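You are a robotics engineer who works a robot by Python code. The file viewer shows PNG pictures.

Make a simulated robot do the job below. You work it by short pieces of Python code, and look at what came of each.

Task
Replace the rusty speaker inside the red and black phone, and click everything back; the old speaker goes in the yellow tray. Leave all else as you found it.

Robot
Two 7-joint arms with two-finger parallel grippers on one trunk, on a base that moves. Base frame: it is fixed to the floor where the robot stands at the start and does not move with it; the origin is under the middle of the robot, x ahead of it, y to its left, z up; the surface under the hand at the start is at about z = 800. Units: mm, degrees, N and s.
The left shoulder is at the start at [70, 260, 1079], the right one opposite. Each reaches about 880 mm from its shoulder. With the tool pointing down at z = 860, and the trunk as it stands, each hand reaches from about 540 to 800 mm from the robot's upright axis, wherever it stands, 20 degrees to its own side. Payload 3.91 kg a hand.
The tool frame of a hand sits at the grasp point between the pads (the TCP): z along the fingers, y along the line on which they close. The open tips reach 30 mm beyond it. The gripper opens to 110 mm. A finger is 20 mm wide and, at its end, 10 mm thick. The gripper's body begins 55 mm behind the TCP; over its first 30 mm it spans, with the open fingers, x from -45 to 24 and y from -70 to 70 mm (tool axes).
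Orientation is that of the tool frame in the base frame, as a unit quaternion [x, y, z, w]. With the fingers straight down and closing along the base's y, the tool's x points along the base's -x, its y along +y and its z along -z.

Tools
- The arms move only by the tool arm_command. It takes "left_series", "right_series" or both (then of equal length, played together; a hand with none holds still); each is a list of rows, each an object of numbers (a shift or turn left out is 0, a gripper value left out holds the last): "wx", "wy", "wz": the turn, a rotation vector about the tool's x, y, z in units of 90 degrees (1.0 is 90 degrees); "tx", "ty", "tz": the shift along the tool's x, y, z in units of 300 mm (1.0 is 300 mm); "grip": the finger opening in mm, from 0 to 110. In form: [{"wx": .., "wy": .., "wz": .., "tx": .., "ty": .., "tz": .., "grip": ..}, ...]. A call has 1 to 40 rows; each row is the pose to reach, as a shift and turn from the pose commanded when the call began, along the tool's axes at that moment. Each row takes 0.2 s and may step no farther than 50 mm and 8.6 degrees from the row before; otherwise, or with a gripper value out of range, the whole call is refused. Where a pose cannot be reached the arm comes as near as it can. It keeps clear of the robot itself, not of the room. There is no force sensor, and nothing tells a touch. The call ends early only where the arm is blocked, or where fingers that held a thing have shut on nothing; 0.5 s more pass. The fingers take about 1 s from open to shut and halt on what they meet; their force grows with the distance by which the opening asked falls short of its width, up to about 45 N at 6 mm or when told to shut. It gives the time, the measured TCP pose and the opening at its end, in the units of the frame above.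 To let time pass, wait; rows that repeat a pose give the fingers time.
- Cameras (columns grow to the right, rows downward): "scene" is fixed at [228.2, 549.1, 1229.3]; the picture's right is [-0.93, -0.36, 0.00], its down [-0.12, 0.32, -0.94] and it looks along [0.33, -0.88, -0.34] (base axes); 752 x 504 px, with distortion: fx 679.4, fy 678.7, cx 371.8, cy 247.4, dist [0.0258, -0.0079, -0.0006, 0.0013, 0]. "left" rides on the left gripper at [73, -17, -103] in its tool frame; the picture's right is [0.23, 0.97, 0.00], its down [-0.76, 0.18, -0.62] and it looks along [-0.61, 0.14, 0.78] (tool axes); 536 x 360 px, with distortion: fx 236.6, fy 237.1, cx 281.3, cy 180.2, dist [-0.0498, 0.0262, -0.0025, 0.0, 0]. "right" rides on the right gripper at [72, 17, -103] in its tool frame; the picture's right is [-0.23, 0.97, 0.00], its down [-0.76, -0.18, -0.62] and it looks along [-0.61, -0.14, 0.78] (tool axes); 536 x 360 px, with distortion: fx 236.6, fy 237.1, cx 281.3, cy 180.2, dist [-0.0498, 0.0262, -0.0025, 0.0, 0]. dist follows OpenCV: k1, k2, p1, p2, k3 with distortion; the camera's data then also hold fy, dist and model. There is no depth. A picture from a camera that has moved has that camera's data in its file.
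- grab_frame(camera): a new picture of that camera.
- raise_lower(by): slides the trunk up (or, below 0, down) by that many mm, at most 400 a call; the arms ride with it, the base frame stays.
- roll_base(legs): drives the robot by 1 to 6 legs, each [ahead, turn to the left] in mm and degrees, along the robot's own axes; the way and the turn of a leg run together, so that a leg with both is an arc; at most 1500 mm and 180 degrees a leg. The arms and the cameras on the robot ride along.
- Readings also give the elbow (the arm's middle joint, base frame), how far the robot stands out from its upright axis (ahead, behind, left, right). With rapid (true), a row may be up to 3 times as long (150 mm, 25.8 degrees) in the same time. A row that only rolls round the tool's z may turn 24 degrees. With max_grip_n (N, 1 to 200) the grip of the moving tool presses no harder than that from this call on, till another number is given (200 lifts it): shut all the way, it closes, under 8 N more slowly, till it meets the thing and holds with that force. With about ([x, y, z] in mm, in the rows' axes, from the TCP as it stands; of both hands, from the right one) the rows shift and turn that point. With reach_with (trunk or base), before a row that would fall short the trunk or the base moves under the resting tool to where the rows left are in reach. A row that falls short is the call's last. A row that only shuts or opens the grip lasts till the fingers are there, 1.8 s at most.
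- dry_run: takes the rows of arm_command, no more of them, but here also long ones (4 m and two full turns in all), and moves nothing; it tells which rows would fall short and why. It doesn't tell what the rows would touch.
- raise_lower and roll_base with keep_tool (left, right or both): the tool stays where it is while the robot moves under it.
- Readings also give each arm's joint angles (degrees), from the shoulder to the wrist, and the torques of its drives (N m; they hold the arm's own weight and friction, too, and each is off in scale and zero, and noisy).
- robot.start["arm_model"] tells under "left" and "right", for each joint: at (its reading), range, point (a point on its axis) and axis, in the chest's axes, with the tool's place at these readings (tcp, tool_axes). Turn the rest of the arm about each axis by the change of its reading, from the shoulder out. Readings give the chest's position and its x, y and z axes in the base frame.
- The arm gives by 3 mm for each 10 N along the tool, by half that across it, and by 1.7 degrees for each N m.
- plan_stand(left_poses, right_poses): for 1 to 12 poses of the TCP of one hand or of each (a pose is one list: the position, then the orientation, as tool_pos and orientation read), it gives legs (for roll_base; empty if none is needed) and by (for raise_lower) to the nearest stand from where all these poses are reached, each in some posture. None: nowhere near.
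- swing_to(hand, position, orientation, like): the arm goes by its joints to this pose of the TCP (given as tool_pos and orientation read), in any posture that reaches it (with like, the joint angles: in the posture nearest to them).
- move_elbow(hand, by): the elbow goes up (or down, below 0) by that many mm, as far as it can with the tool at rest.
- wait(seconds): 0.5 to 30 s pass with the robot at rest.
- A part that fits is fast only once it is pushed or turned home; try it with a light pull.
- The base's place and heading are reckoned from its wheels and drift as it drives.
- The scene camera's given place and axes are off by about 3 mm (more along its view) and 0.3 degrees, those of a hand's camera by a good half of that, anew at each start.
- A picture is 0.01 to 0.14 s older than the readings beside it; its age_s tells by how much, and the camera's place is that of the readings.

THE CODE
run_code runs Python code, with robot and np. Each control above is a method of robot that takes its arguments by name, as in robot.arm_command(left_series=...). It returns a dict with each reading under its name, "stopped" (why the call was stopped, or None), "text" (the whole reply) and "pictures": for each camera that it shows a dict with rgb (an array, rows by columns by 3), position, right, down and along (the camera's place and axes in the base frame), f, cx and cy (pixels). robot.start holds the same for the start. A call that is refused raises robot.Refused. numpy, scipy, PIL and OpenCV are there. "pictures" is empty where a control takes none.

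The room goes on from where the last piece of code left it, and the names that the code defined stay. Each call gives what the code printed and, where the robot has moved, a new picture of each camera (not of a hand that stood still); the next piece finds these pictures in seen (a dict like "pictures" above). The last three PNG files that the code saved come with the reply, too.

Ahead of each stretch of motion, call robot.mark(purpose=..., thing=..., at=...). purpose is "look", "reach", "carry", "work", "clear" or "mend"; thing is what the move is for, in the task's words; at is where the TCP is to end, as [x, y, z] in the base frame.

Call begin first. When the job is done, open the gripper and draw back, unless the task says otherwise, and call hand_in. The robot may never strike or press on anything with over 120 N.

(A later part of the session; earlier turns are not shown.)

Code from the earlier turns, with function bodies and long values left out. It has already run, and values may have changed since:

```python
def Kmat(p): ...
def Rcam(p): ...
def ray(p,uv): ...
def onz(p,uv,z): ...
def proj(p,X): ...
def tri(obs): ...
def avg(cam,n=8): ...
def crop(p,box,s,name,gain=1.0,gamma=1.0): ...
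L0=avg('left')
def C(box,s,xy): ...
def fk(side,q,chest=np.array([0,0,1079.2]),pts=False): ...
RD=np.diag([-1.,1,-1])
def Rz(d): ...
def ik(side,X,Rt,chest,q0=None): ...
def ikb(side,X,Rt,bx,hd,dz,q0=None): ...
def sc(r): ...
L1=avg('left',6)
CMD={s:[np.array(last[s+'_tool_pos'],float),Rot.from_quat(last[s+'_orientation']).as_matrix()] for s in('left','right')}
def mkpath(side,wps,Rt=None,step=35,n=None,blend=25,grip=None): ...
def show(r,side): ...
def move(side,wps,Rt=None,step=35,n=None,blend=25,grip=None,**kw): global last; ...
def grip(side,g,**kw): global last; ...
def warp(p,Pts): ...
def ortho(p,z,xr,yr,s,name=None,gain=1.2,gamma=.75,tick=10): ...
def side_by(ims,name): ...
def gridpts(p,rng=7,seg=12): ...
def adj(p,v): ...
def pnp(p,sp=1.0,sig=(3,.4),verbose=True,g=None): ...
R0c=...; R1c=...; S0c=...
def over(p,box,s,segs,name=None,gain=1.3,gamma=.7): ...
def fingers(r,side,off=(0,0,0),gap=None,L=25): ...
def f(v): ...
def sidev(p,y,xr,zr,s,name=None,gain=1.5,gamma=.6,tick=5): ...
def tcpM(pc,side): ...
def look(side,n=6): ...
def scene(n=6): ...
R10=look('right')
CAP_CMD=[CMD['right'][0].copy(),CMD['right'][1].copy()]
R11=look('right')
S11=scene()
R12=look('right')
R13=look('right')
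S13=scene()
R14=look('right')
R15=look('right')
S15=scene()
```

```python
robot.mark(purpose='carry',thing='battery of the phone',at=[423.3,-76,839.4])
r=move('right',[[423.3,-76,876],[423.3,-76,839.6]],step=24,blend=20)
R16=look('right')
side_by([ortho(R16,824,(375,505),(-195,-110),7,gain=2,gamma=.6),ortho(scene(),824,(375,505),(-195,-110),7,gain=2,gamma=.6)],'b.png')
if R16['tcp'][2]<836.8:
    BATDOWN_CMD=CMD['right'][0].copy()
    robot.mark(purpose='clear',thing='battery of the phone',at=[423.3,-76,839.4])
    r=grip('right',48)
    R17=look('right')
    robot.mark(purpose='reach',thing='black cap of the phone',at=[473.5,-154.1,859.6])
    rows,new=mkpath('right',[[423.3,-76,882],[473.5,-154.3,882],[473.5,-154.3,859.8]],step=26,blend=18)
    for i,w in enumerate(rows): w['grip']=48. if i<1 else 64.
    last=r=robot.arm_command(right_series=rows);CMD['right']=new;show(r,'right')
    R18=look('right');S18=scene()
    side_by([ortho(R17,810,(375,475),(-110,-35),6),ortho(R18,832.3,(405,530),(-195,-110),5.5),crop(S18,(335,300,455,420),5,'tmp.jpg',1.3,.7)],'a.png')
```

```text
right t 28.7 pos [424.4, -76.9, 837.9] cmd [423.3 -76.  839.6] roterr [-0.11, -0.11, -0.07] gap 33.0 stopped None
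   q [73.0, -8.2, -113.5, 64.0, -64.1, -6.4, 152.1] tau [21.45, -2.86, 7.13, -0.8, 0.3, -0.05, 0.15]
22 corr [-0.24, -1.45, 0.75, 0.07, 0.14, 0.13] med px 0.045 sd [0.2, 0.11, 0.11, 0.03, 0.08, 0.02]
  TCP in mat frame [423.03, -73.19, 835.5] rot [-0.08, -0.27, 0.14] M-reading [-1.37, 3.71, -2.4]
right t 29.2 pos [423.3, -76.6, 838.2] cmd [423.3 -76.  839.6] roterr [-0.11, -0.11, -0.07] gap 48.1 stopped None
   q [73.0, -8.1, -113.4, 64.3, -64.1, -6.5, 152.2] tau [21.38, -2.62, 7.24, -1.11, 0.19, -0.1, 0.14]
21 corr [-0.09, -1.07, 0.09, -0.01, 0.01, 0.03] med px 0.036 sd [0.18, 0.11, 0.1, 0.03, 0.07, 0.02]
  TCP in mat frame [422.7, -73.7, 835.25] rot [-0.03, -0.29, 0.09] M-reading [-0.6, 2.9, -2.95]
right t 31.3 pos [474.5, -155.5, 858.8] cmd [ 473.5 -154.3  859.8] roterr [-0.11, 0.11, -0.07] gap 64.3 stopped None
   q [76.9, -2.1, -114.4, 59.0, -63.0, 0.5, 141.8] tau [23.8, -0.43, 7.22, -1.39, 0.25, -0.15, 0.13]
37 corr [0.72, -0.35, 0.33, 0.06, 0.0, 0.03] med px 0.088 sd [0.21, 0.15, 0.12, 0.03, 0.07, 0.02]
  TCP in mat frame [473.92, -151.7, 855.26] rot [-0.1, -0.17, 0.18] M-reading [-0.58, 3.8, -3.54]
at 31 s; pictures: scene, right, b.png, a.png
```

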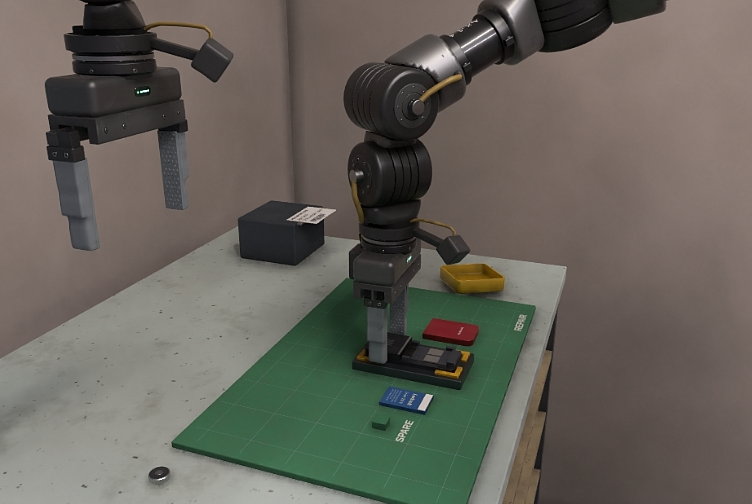

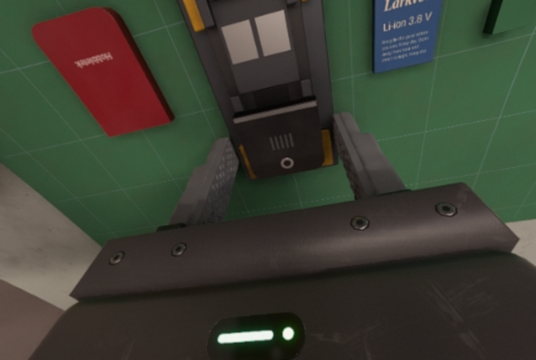

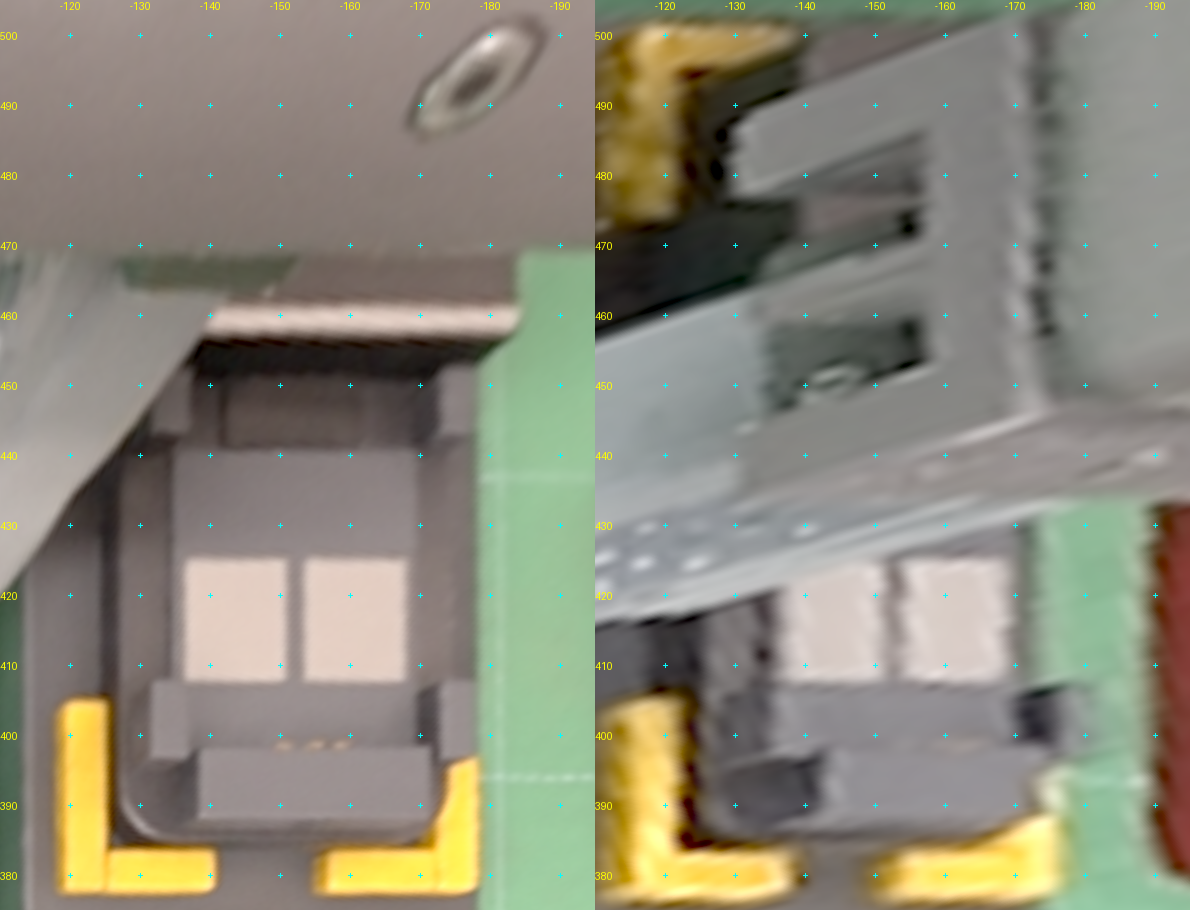

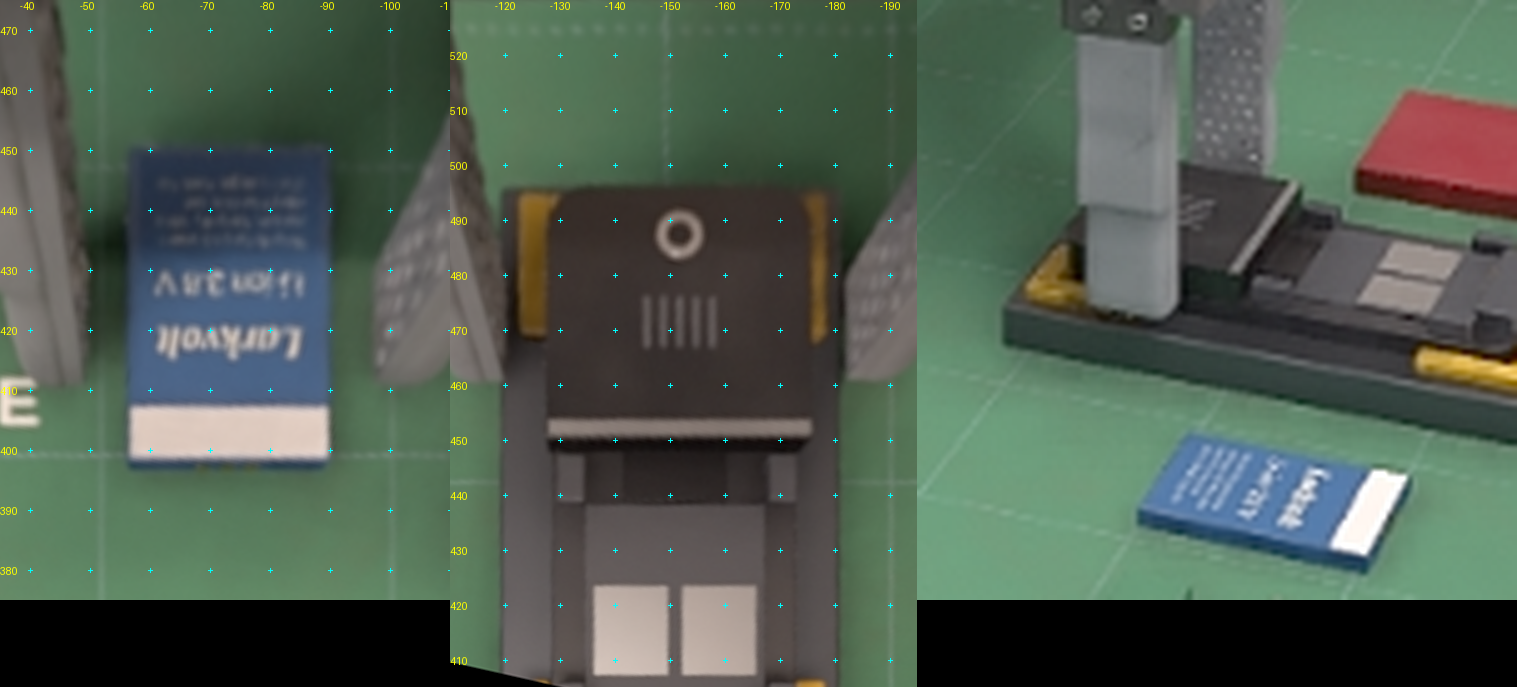

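```python
r=grip('right',0,max_grip_n=25)
R19=look('right')
CAP_CMD=[CMD['right'][0].copy(),CMD['right'][1].copy()]
robot.mark(purpose='work',thing='black cap of the phone',at=[473.5,-154.3,876])
r=move('right',[CMD['right'][0]+[0,0,16]],n=4)
R20=look('right');S20=scene()
side_by([ortho(R19,831.5,(405,530),(-195,-110),5.5),ortho(R20,831.5+R20['tcp'][2]-R19['tcp'][2],(405,530),(-195,-110),5.5),crop(S20,(335,300,445,400),6,'tmp.jpg',1.6,.6)],'a.png')
sidev(S20,R20['tcp'][1]+24.3,(405,515),(810,860),11,'c.png',2.2,.6)
```

```text
right t 32.9 pos [474.8, -155.6, 858.8] cmd [ 473.5 -154.3  859.8] roterr [-0.11, -0.0, -0.07] gap 48.4 stopped None
   q [76.9, -2.0, -114.3, 59.1, -63.0, 0.4, 141.9] tau [22.75, -0.25, 6.57, -0.91, -0.35, 0.07, 0.21]
37 corr [0.56, -0.32, 0.37, 0.06, -0.01, 0.03] med px 0.099 sd [0.21, 0.15, 0.13, 0.03, 0.07, 0.02]
  TCP in mat frame [474.18, -151.8, 855.3] rot [-0.09, -0.24, 0.13] M-reading [-0.62, 3.8, -3.5]
right t 34.1 pos [474.9, -154.7, 873.6] cmd [ 473.5 -154.3  875.8] roterr [-0.11, -0.0, -0.07] gap 48.4 stopped None
   q [78.4, -1.2, -113.0, 61.5, -64.7, 0.2, 143.0] tau [24.39, -1.1, 7.62, -2.03, 0.07, -0.03, 0.13]
56 corr [-0.47, -0.67, -1.76, 0.07, -0.06, 0.03] med px 0.1 sd [0.16, 0.14, 0.11, 0.02, 0.05, 0.02]
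  TCP in mat frame [474.07, -152.17, 870.59] rot [-0.14, -0.26, 0.12] M-reading [-0.83, 2.53, -3.01]
at 34 s; pictures: scene, right, a.png, c.png
```

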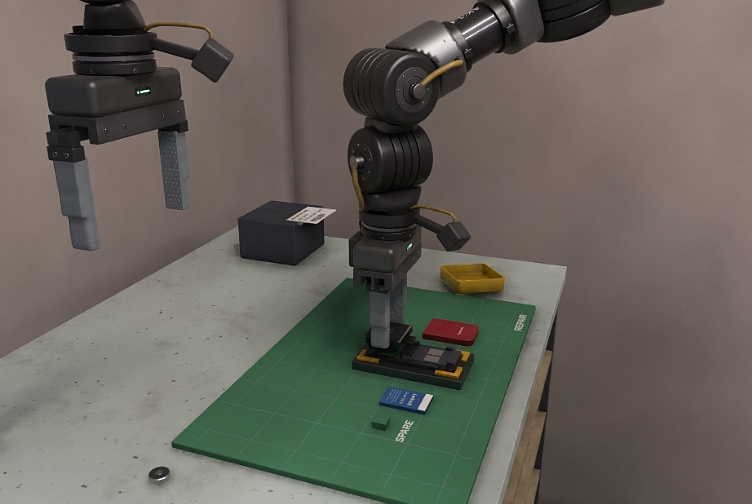

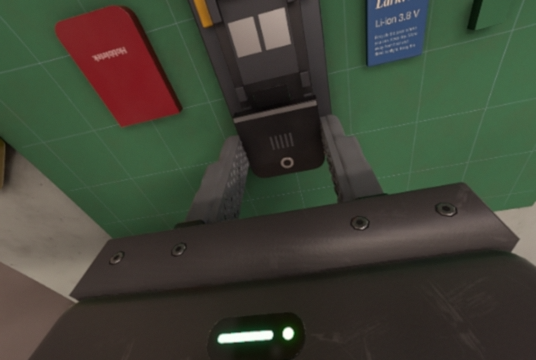

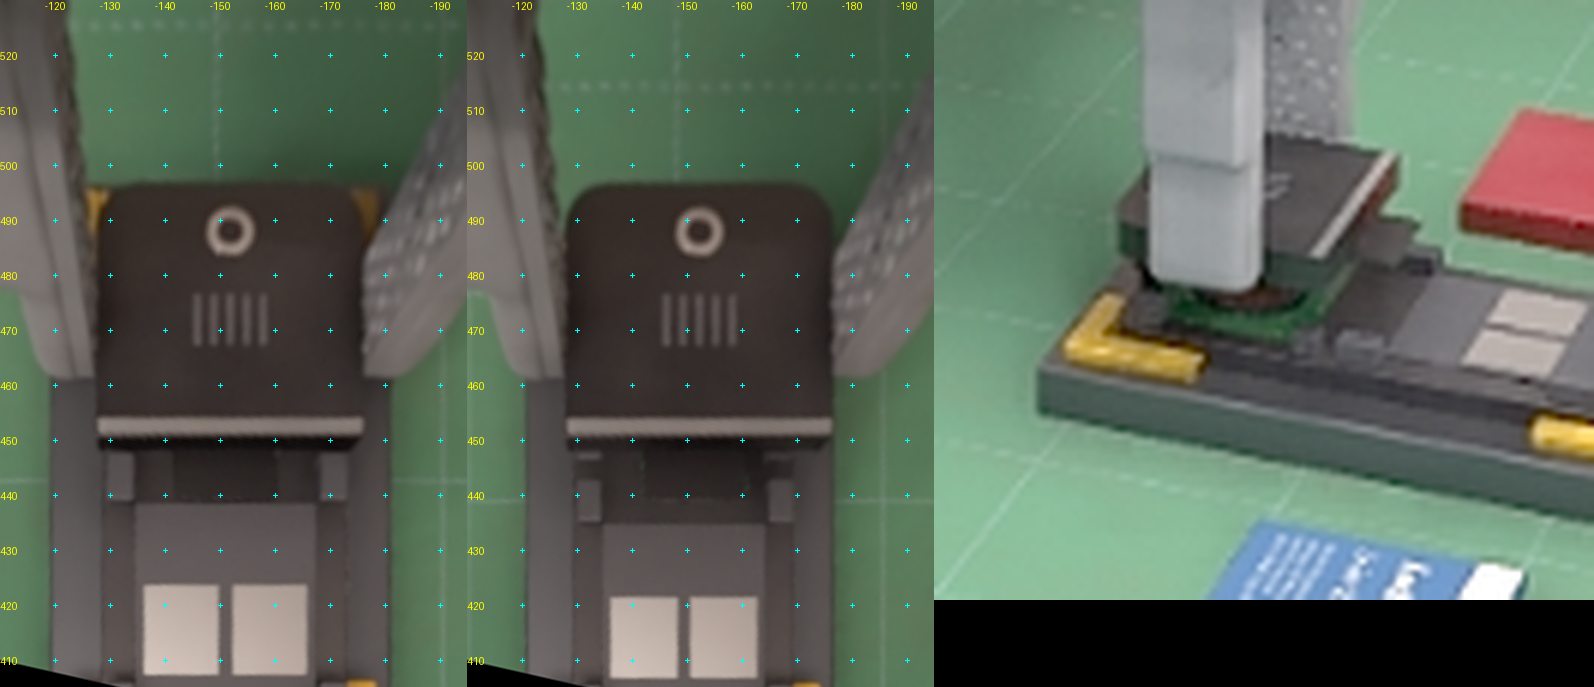

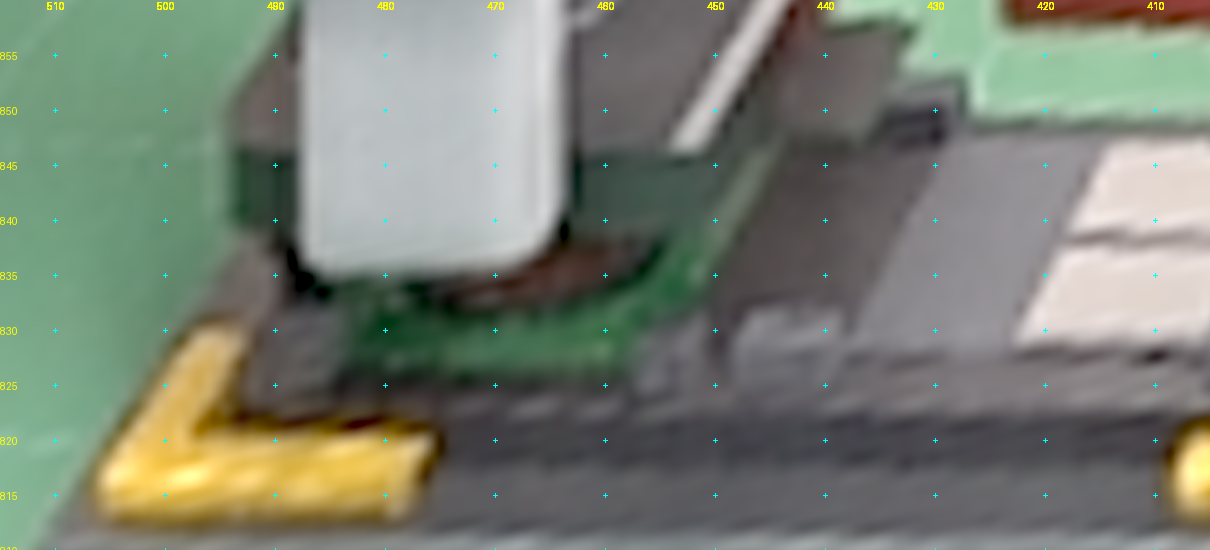

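```python
robot.mark(purpose='carry',thing='black cap of the phone',at=[505,-250,841.2])
r=move('right',[[505,-250,880],[505,-250,841.2]],step=26,blend=22)
R21=look('right');S21=scene(12)
side_by([ortho(R21,828,(435,505),(-185,-120),11,gain=1.8,gamma=.6,tick=5),ortho(S21,828,(435,505),(-185,-120),11,gain=1.8,gamma=.6,tick=5)],'a.png')
crop(S21,(350,320,420,370),18,'b.png',1.8,.6)
```

```text
right t 36.0 pos [505.3, -250.6, 840.7] cmd [ 505.  -250.   841.2] roterr [-0.11, -0.0, -0.07] gap 48.4 stopped None
   q [75.9, 2.7, -118.4, 47.7, -58.9, 7.8, 128.6] tau [25.04, -0.1, 6.45, -2.38, 0.22, -0.16, 0.23]
26 corr [-0.5, -0.69, -0.22, 0.02, 0.02, -0.01] med px 0.062 sd [0.22, 0.14, 0.14, 0.04, 0.08, 0.03]
  TCP in mat frame [505.35, -247.26, 838.02] rot [-0.1, -0.26, 0.16] M-reading [0.05, 3.34, -2.68]
at 36 s; pictures: scene, right, a.png, b.png
```

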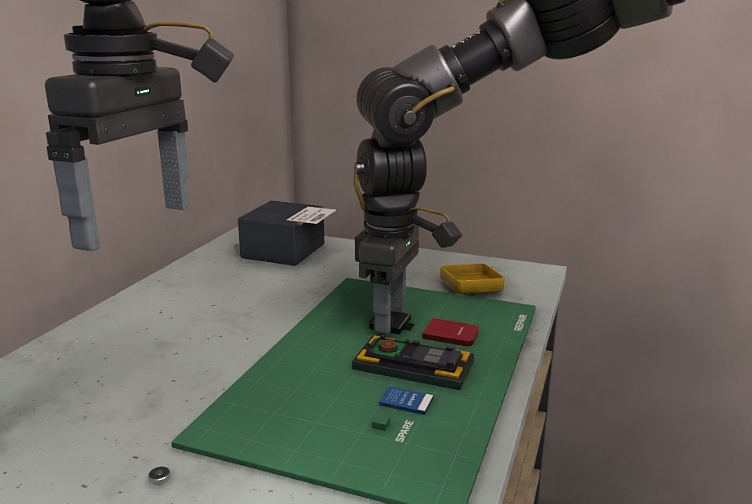

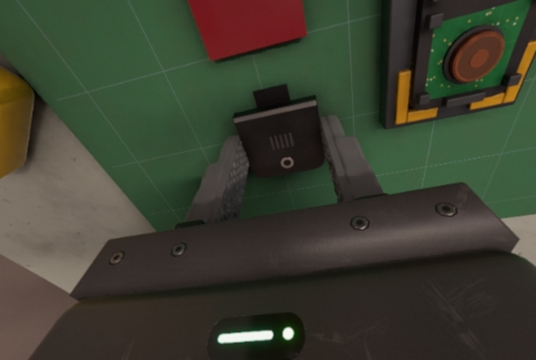

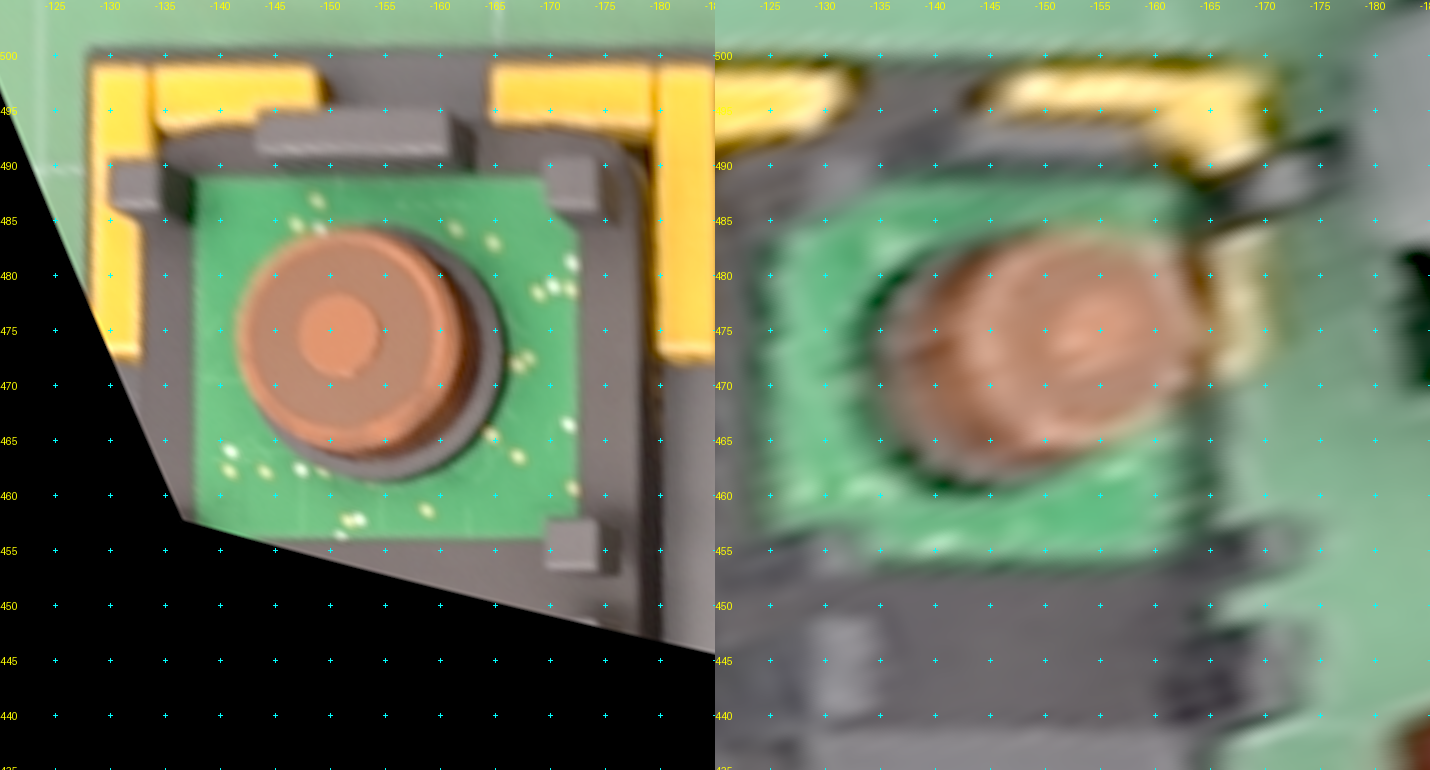

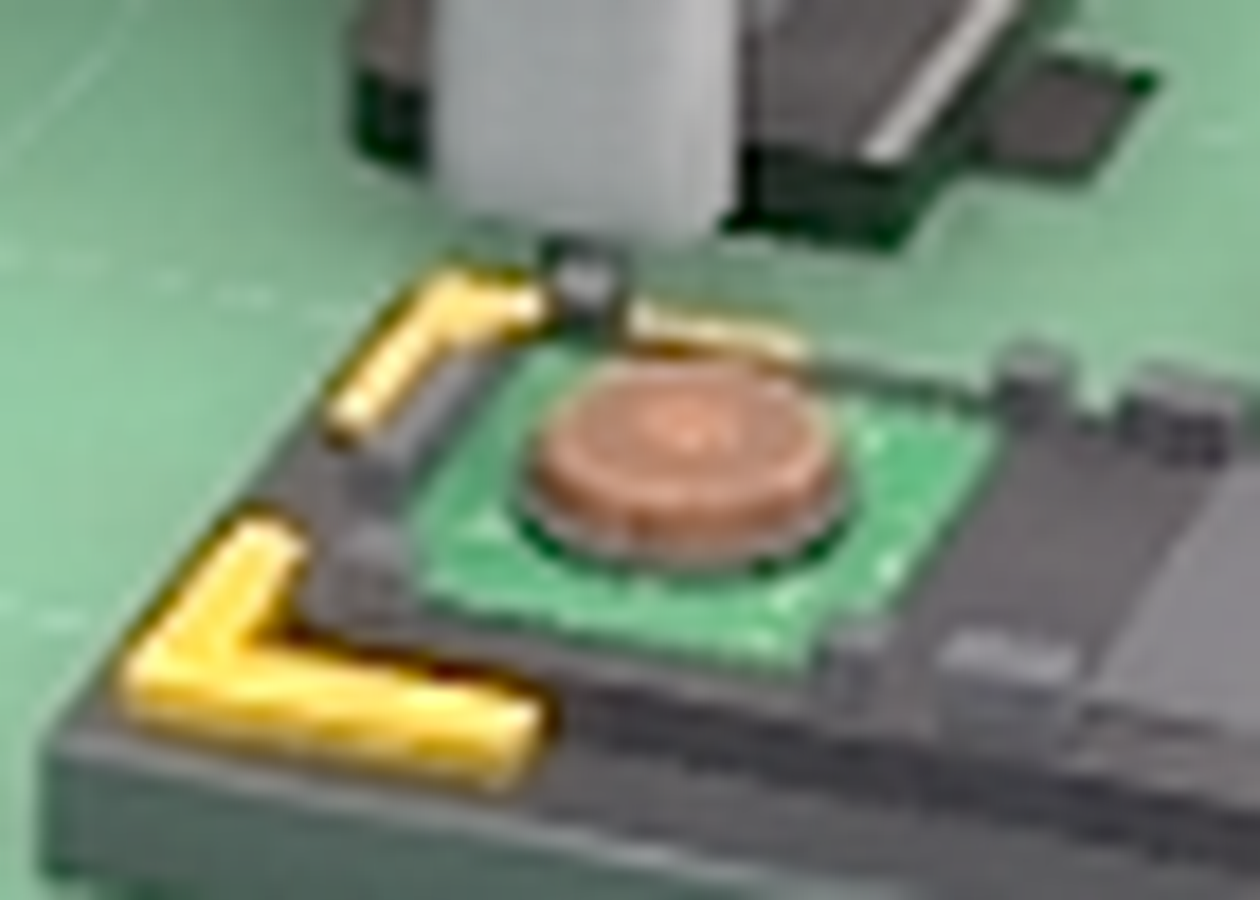

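```python
def go(side,wps,Rt=None,grips=None,**kw):
    global last
    rows,new=mkpath(side,wps,Rt,**kw)
    if grips:
        for i,w in enumerate(rows): w['grip']=float(grips[min(i,len(grips)-1)])
    last=r=robot.arm_command(**{side+'_series':rows});CMD[side]=new;show(r,side)
    if r['stopped']: print(r['text'])
    return r
robot.mark(purpose='clear',thing='black cap of the phone',at=[505,-250,840.5])
rows,new=mkpath('right',[[505,-250,840.5]],n=1);rows.append(dict(rows[0],grip=62.))
last=r=robot.arm_command(right_series=rows);CMD['right']=new;show(r,'right')
R22=look('right')
robot.mark(purpose='reach',thing='rusty speaker',at=[472.6,-154.4,860])
r=go('right',[[505,-250,882],[472.6,-154.3,882],[472.6,-154.3,860]],grips=[62,62,34],step=24,blend=18)
R23=look('right');S23=scene()
side_by([ortho(R22,813.7,(455,545),(-285,-210),6),ortho(R23,829.1,(435,505),(-185,-120),9,gain=1.6,gamma=.6,tick=5),crop(S23,(345,300,425,380),6,'tmp.jpg',1.5,.6)],'a.png')
```

```text
right t 36.8 pos [505.1, -250.1, 838.9] cmd [ 505.  -250.   840.5] roterr [-0.11, -0.0, -0.07] gap 62.5 stopped None
   q [75.7, 2.7, -118.5, 47.5, -58.8, 7.9, 128.5] tau [25.13, 0.37, 6.07, -1.89, 0.14, -0.15, 0.21]
19 corr [0.61, -0.62, 0.6, 0.03, 0.05, 0.06] med px 0.046 sd [0.24, 0.15, 0.16, 0.04, 0.09, 0.03]
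  TCP in mat frame [504.84, -247.59, 836.55] rot [-0.13, -0.25, 0.12] M-reading [-0.26, 2.51, -2.35]
right t 39.1 pos [474.6, -155.3, 858.7] cmd [ 472.6 -154.3  860. ] roterr [-0.11, -0.11, -0.07] gap 34.4 stopped None
   q [76.5, -1.8, -113.6, 59.4, -63.5, -0.6, 141.7] tau [23.65, -2.07, 7.23, -1.41, 0.28, -0.06, 0.16]
36 corr [-0.55, -0.23, -0.45, 0.05, 0.01, 0.11] med px 0.092 sd [0.21, 0.15, 0.12, 0.03, 0.07, 0.02]
  TCP in mat frame [472.29, -152.08, 855.93] rot [-0.22, -0.42, 0.1] M-reading [-2.31, 3.22, -2.77]
at 39 s; pictures: scene, right, a.png
```

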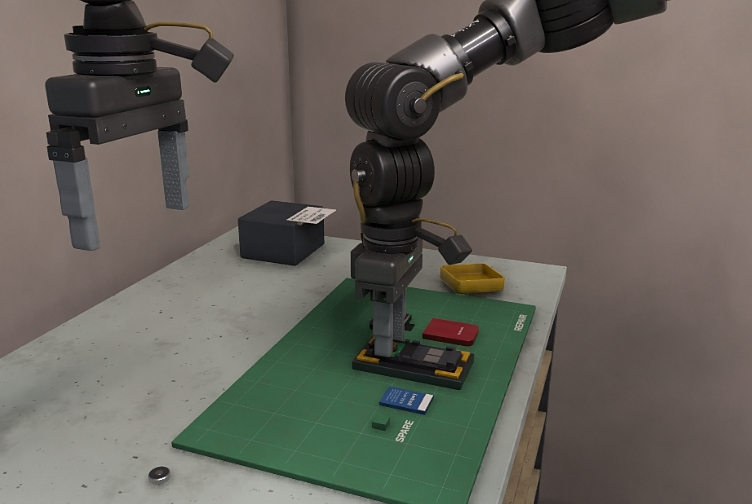

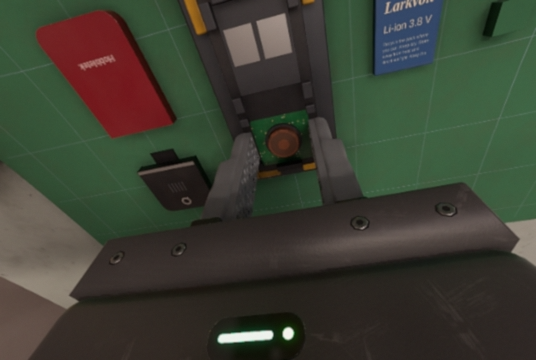

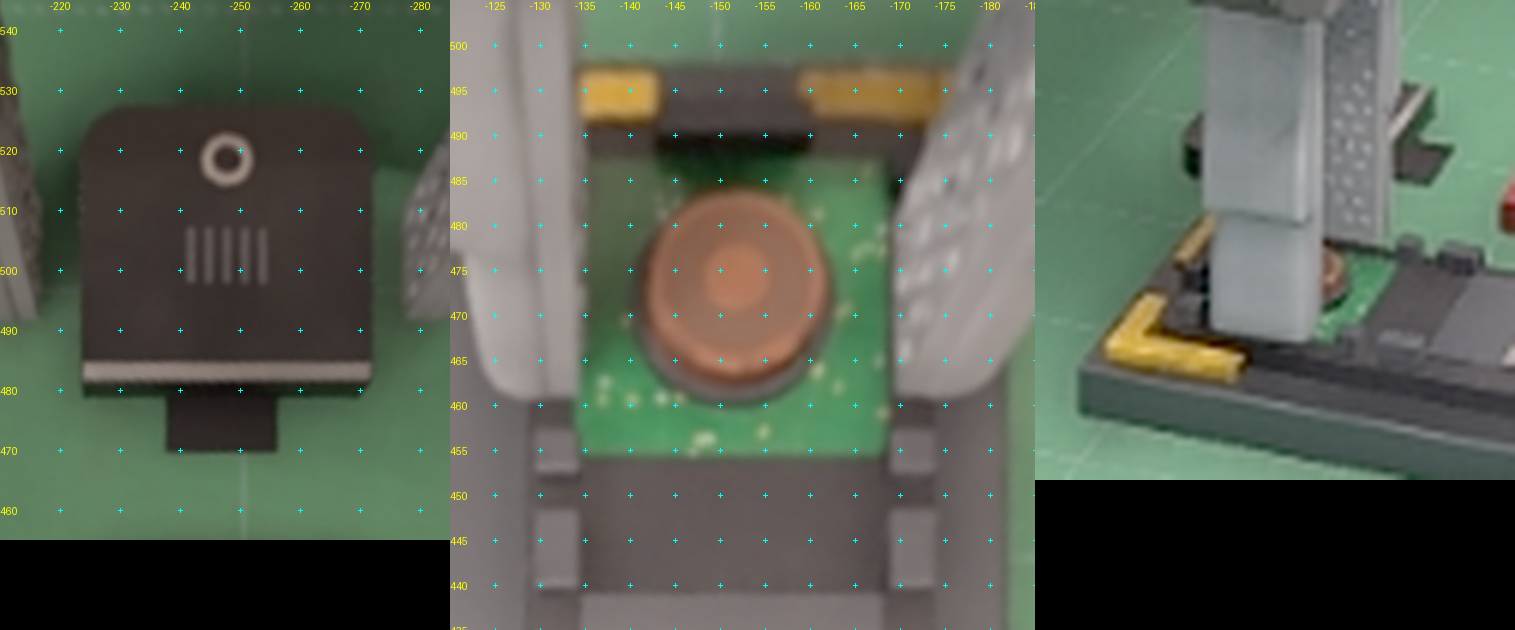

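```python
r=move('right',[CMD['right'][0]+[0.7,0.1,-0.7]],n=1,grip=28)
r=grip('right',0,max_grip_n=20)
R24=look('right')
robot.mark(purpose='work',thing='rusty speaker',at=[473.3,-154.2,875])
r=move('right',[CMD['right'][0]+[0,0,16]],n=4)
R25=look('right');S25=scene()
side_by([ortho(R24,829.1,(435,505),(-185,-120),8,gain=1.6,gamma=.6,tick=5),ortho(R25,824,(435,505),(-185,-120),8,gain=1.6,gamma=.6,tick=5),crop(S25,(345,300,425,380),6,'tmp.jpg',1.5,.6)],'a.png')
L1c=pnp(L1,sig=(4,.3))
print('new spk',tri([(S0c,C((135,455),16,(388,285))),(pnp(L0,sig=(4,.3)),C((290,35),20,(422,362)))]))
side_by([ortho(p,820,(370,490),(-500,-370),4) for p in(R0c,R1c,S0c)],'b.png')
side_by([ortho(p,807,(580,640),(70,150),8) for p in(L1c,S0c)],'c.png')
```

```text
right t 39.7 pos [474.7, -155.0, 858.5] cmd [ 473.3 -154.2  859.3] roterr [-0.11, -0.11, -0.07] gap 29.5 stopped None
   q [76.5, -1.8, -113.6, 59.3, -63.5, -0.6, 141.7] tau [23.46, -2.01, 6.59, -2.0, 0.28, -0.16, 0.23]
right t 40.8 pos [473.5, -154.4, 858.6] cmd [ 473.3 -154.2  859.3] roterr [-0.11, -0.11, -0.07] gap 19.0 stopped None
   q [76.5, -1.9, -113.6, 59.1, -63.5, -0.4, 141.6] tau [23.63, -1.91, 7.18, -1.98, 0.23, -0.01, 0.2]
39 corr [-0.53, -1.01, -0.67, 0.06, -0.03, 0.05] med px 0.09 sd [0.19, 0.13, 0.12, 0.03, 0.07, 0.02]
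  TCP in mat frame [472.95, -151.62, 855.27] rot [-0.23, -0.38, 0.15] M-reading [-0.55, 2.78, -3.33]
right t 42.0 pos [472.8, -155.1, 873.8] cmd [ 473.3 -154.2  875.3] roterr [-0.11, -0.11, -0.07] gap 19.0 stopped None
   q [78.0, -1.1, -112.3, 61.5, -65.1, -0.7, 142.7] tau [23.44, -0.96, 7.39, -1.89, 0.17, 0.01, 0.11]
59 corr [-1.29, 0.01, -1.1, -0.01, -0.1, 0.08] med px 0.119 sd [0.16, 0.13, 0.11, 0.02, 0.05, 0.02]
  TCP in mat frame [473.34, -151.47, 870.48] rot [-0.25, -0.41, 0.13] M-reading [0.54, 3.63, -3.32]
4 corr [-1.75, 0.79, -0.25, 0.03, 0.06, -0.05] med px 0.009 sd [1.91, 1.79, 3.99, 0.27, 0.28, 0.24]
5 corr [0.22, -0.78, 0.06, -0.02, -0.01, -0.09] med px 0.009 sd [1.81, 1.77, 3.97, 0.27, 0.27, 0.2]
new spk (array([608. , 120.4, 803.1]), [0.043016010424530834, 0.04301601042451666])
at 42 s; pictures: scene, right, a.png, b.png, c.png
```

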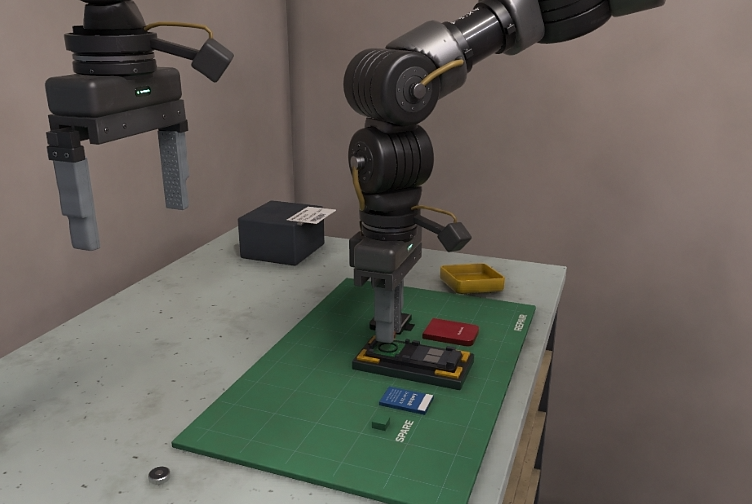

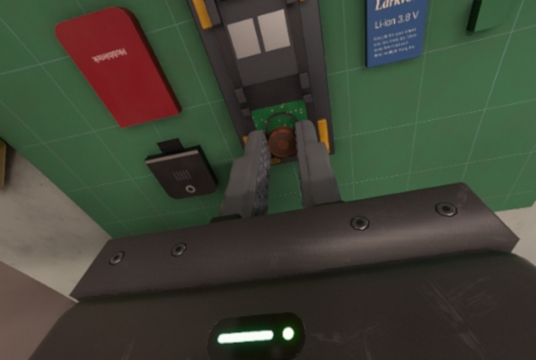

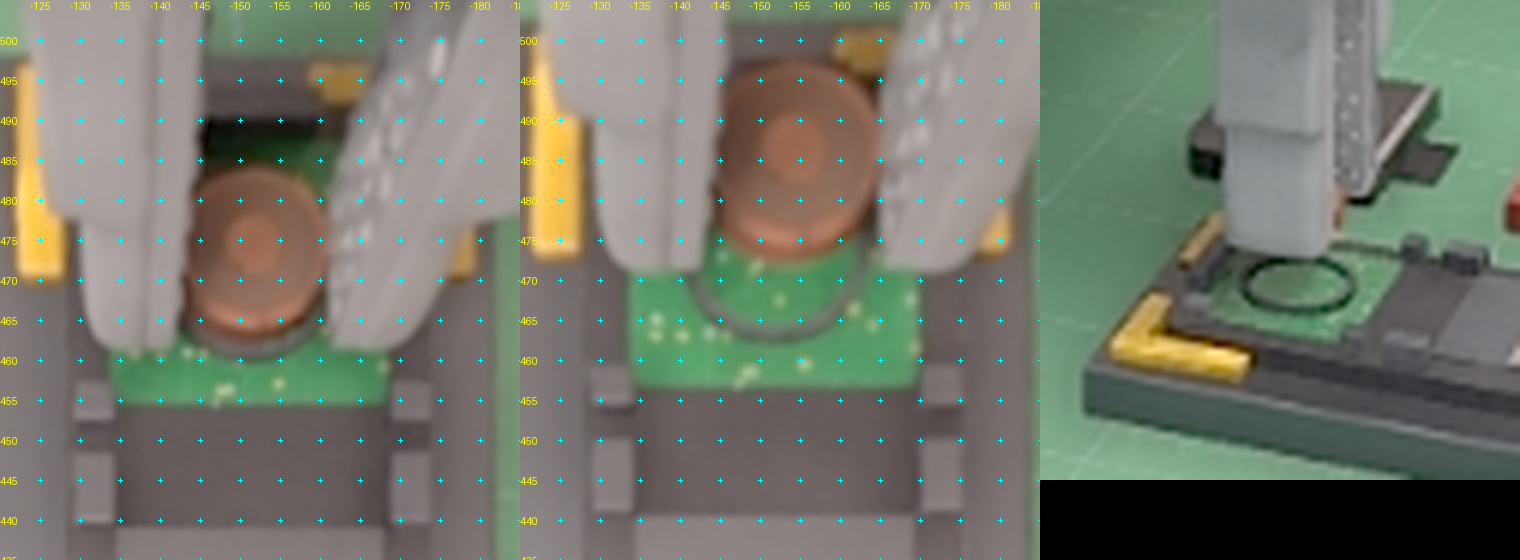

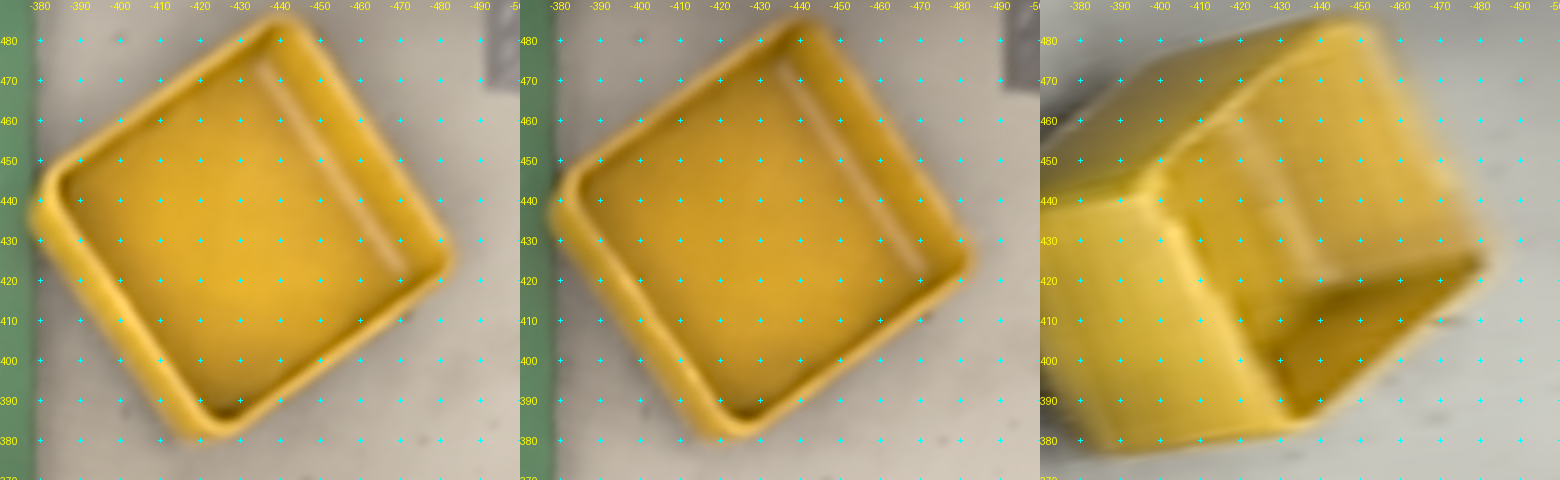

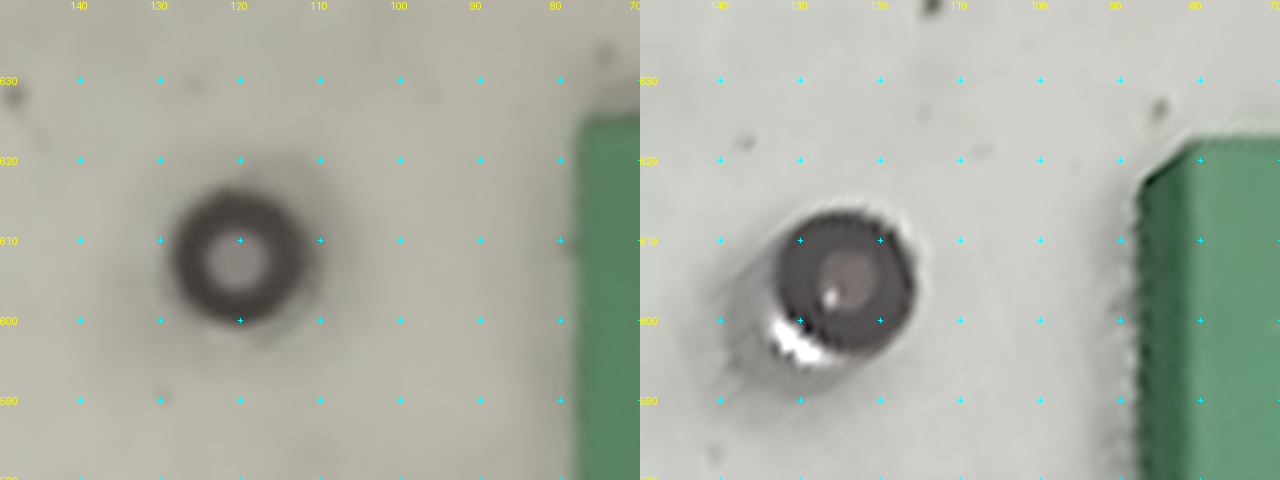

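```python
def both(lw,rw,n,lR=None,rR=None,lg=None,rg=None,lb=25,rb=25):
    global last
    lr,ln=mkpath('left',lw,lR,n=n,blend=lb);rr,rn=mkpath('right',rw,rR,n=n,blend=rb)
    for rows,g in((lr,lg),(rr,rg)):
        if g:
            for i,w in enumerate(rows): w['grip']=float(g[min(i,len(g)-1)])
    last=r=robot.arm_command(left_series=lr,right_series=rr);CMD['left']=ln;CMD['right']=rn
    show(r,'left');show(r,'right')
    if r['stopped']: print(r['text'])
    return r
rows,_=mkpath('left',[[608,119,833],[608,119,870],[473,-154,885],[473,-154,857]],RD,n=30,blend=5)
print(robot.dry_run(left_series=rows)['text'])
robot.mark(purpose='carry',thing='old speaker to the yellow tray',at=[433,-434,841])
r=both([[608,119,872]],[[465,-200,892],[433,-434,892],[433,-434,841]],12,lR=RD,lg=[38],rb=30)
R26=look('right');S26=scene();L26=avg('left',8);r26=last
side_by([ortho(p,803,(370,490),(-500,-370),4) for p in(R0c,R26,S0c)],'b.png')
side_by([ortho(L26,803,(550,670),(40,160),6),ortho(S26,803,(550,670),(40,160),6)],'c.png')
ortho(S26,824,(435,505),(-185,-120),11,'a.png',gain=1.8,gamma=.6,tick=5)
```

```text
left hand would fall short: row 23, 24, 25, 26, 27, 28, 29, 30 (row 23: the arm would meet the other arm; short by 21.0 mm and 0.0 degrees; the last pose is in reach with the trunk moved by -400.0 mm; with reach_with the robot looks for a place from which the rows are in reach)
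left t 44.8 pos [607.1, 118.0, 873.2] cmd [608. 119. 872.] roterr [0.0, -0.11, -0.11] gap 37.8 stopped None
   q [80.8, 15.1, -120.5, 52.7, -57.9, 11.7, 145.4] tau [26.19, -0.54, 5.44, -1.81, -0.29, -0.26, -0.11]
right t 44.8 pos [433.7, -435.3, 841.4] cmd [ 433. -434.  841.] roterr [-0.11, -0.11, -0.07] gap 19.0 stopped None
   q [77.6, 29.3, -117.9, 66.7, -54.5, 2.3, 118.7] tau [21.92, 2.73, 6.76, -1.6, 0.11, -0.11, 0.25]
11 corr [-0.46, -1.47, -0.9, 0.01, 0.13, -0.05] med px 0.031 sd [0.45, 0.31, 0.53, 0.13, 0.16, 0.09]
  TCP in mat frame [432.83, -431.59, 838.23] rot [-0.28, -0.45, 0.13] M-reading [-0.87, 3.71, -3.17]
at 45 s; pictures: scene, right, left, b.png, c.png, a.png
```

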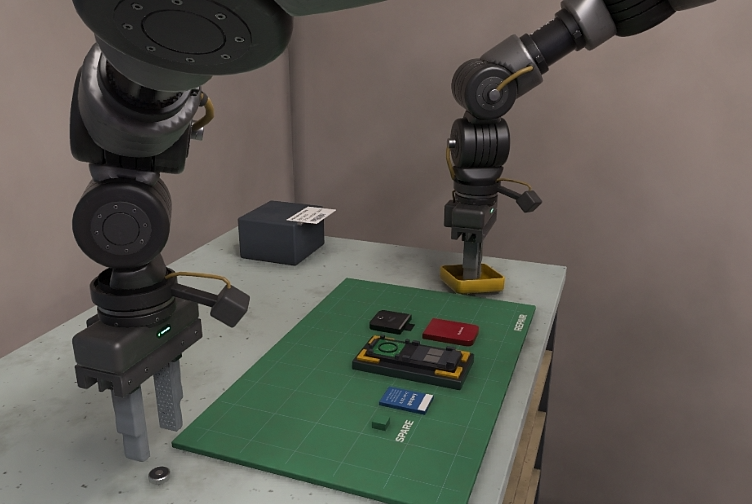

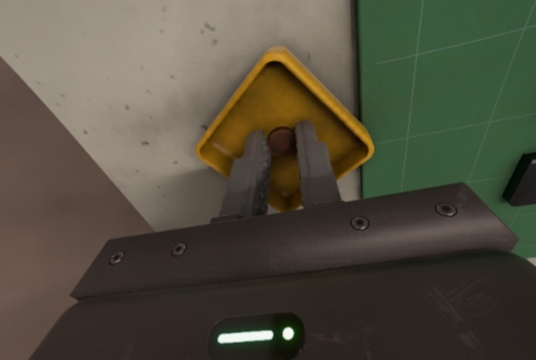

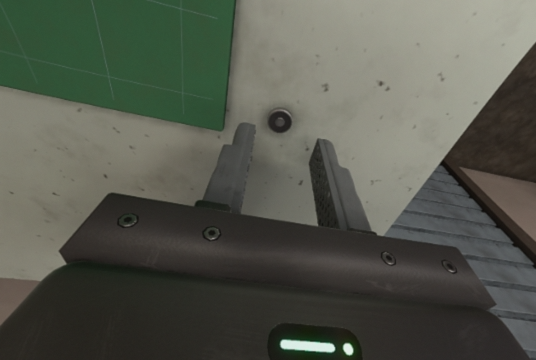

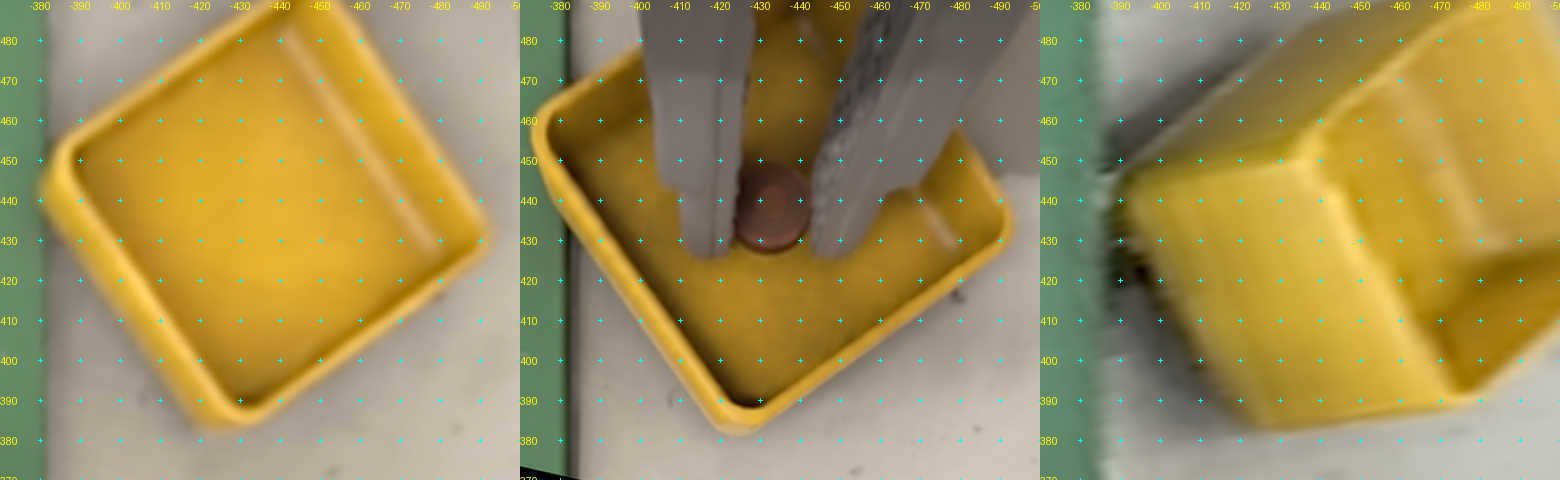

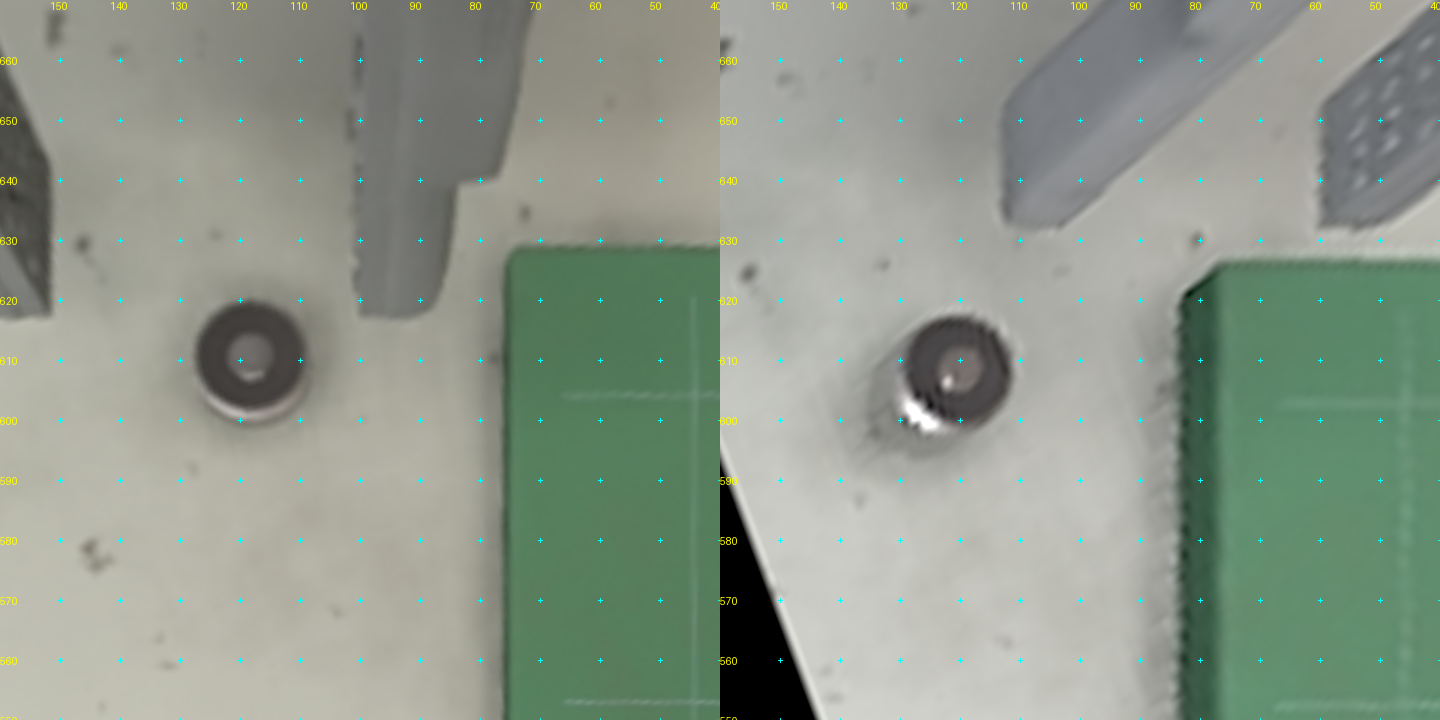

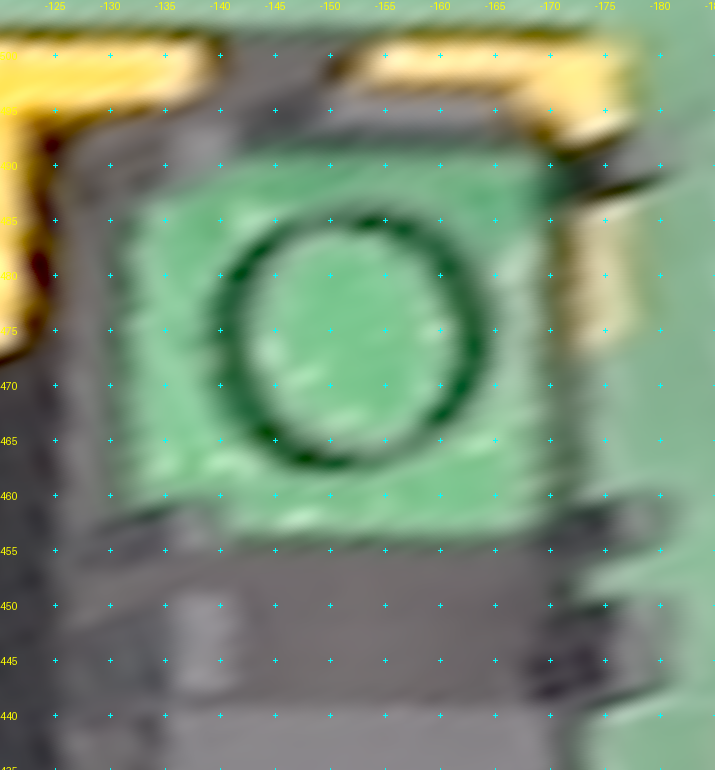

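```python
L26c=pnp(L26,sig=(4,.2));offL=L26c['position']-L26['position']
over(S26,(105,405,195,490),11,fingers(r26,'left',offL),'a.png')
side_by([over(L26c,(220,110,280,180),12,fingers(r26,'left',offL)),over(L26c,(295,125,355,195),12,fingers(r26,'left',offL))],'b.png')
```

```text
7 corr [-1.79, 2.66, -1.17, -0.0, 0.0, 0.01] med px 0.023 sd [0.7, 0.52, 0.8, 0.19, 0.2, 0.12]
at 45 s; pictures: a.png, b.png
```

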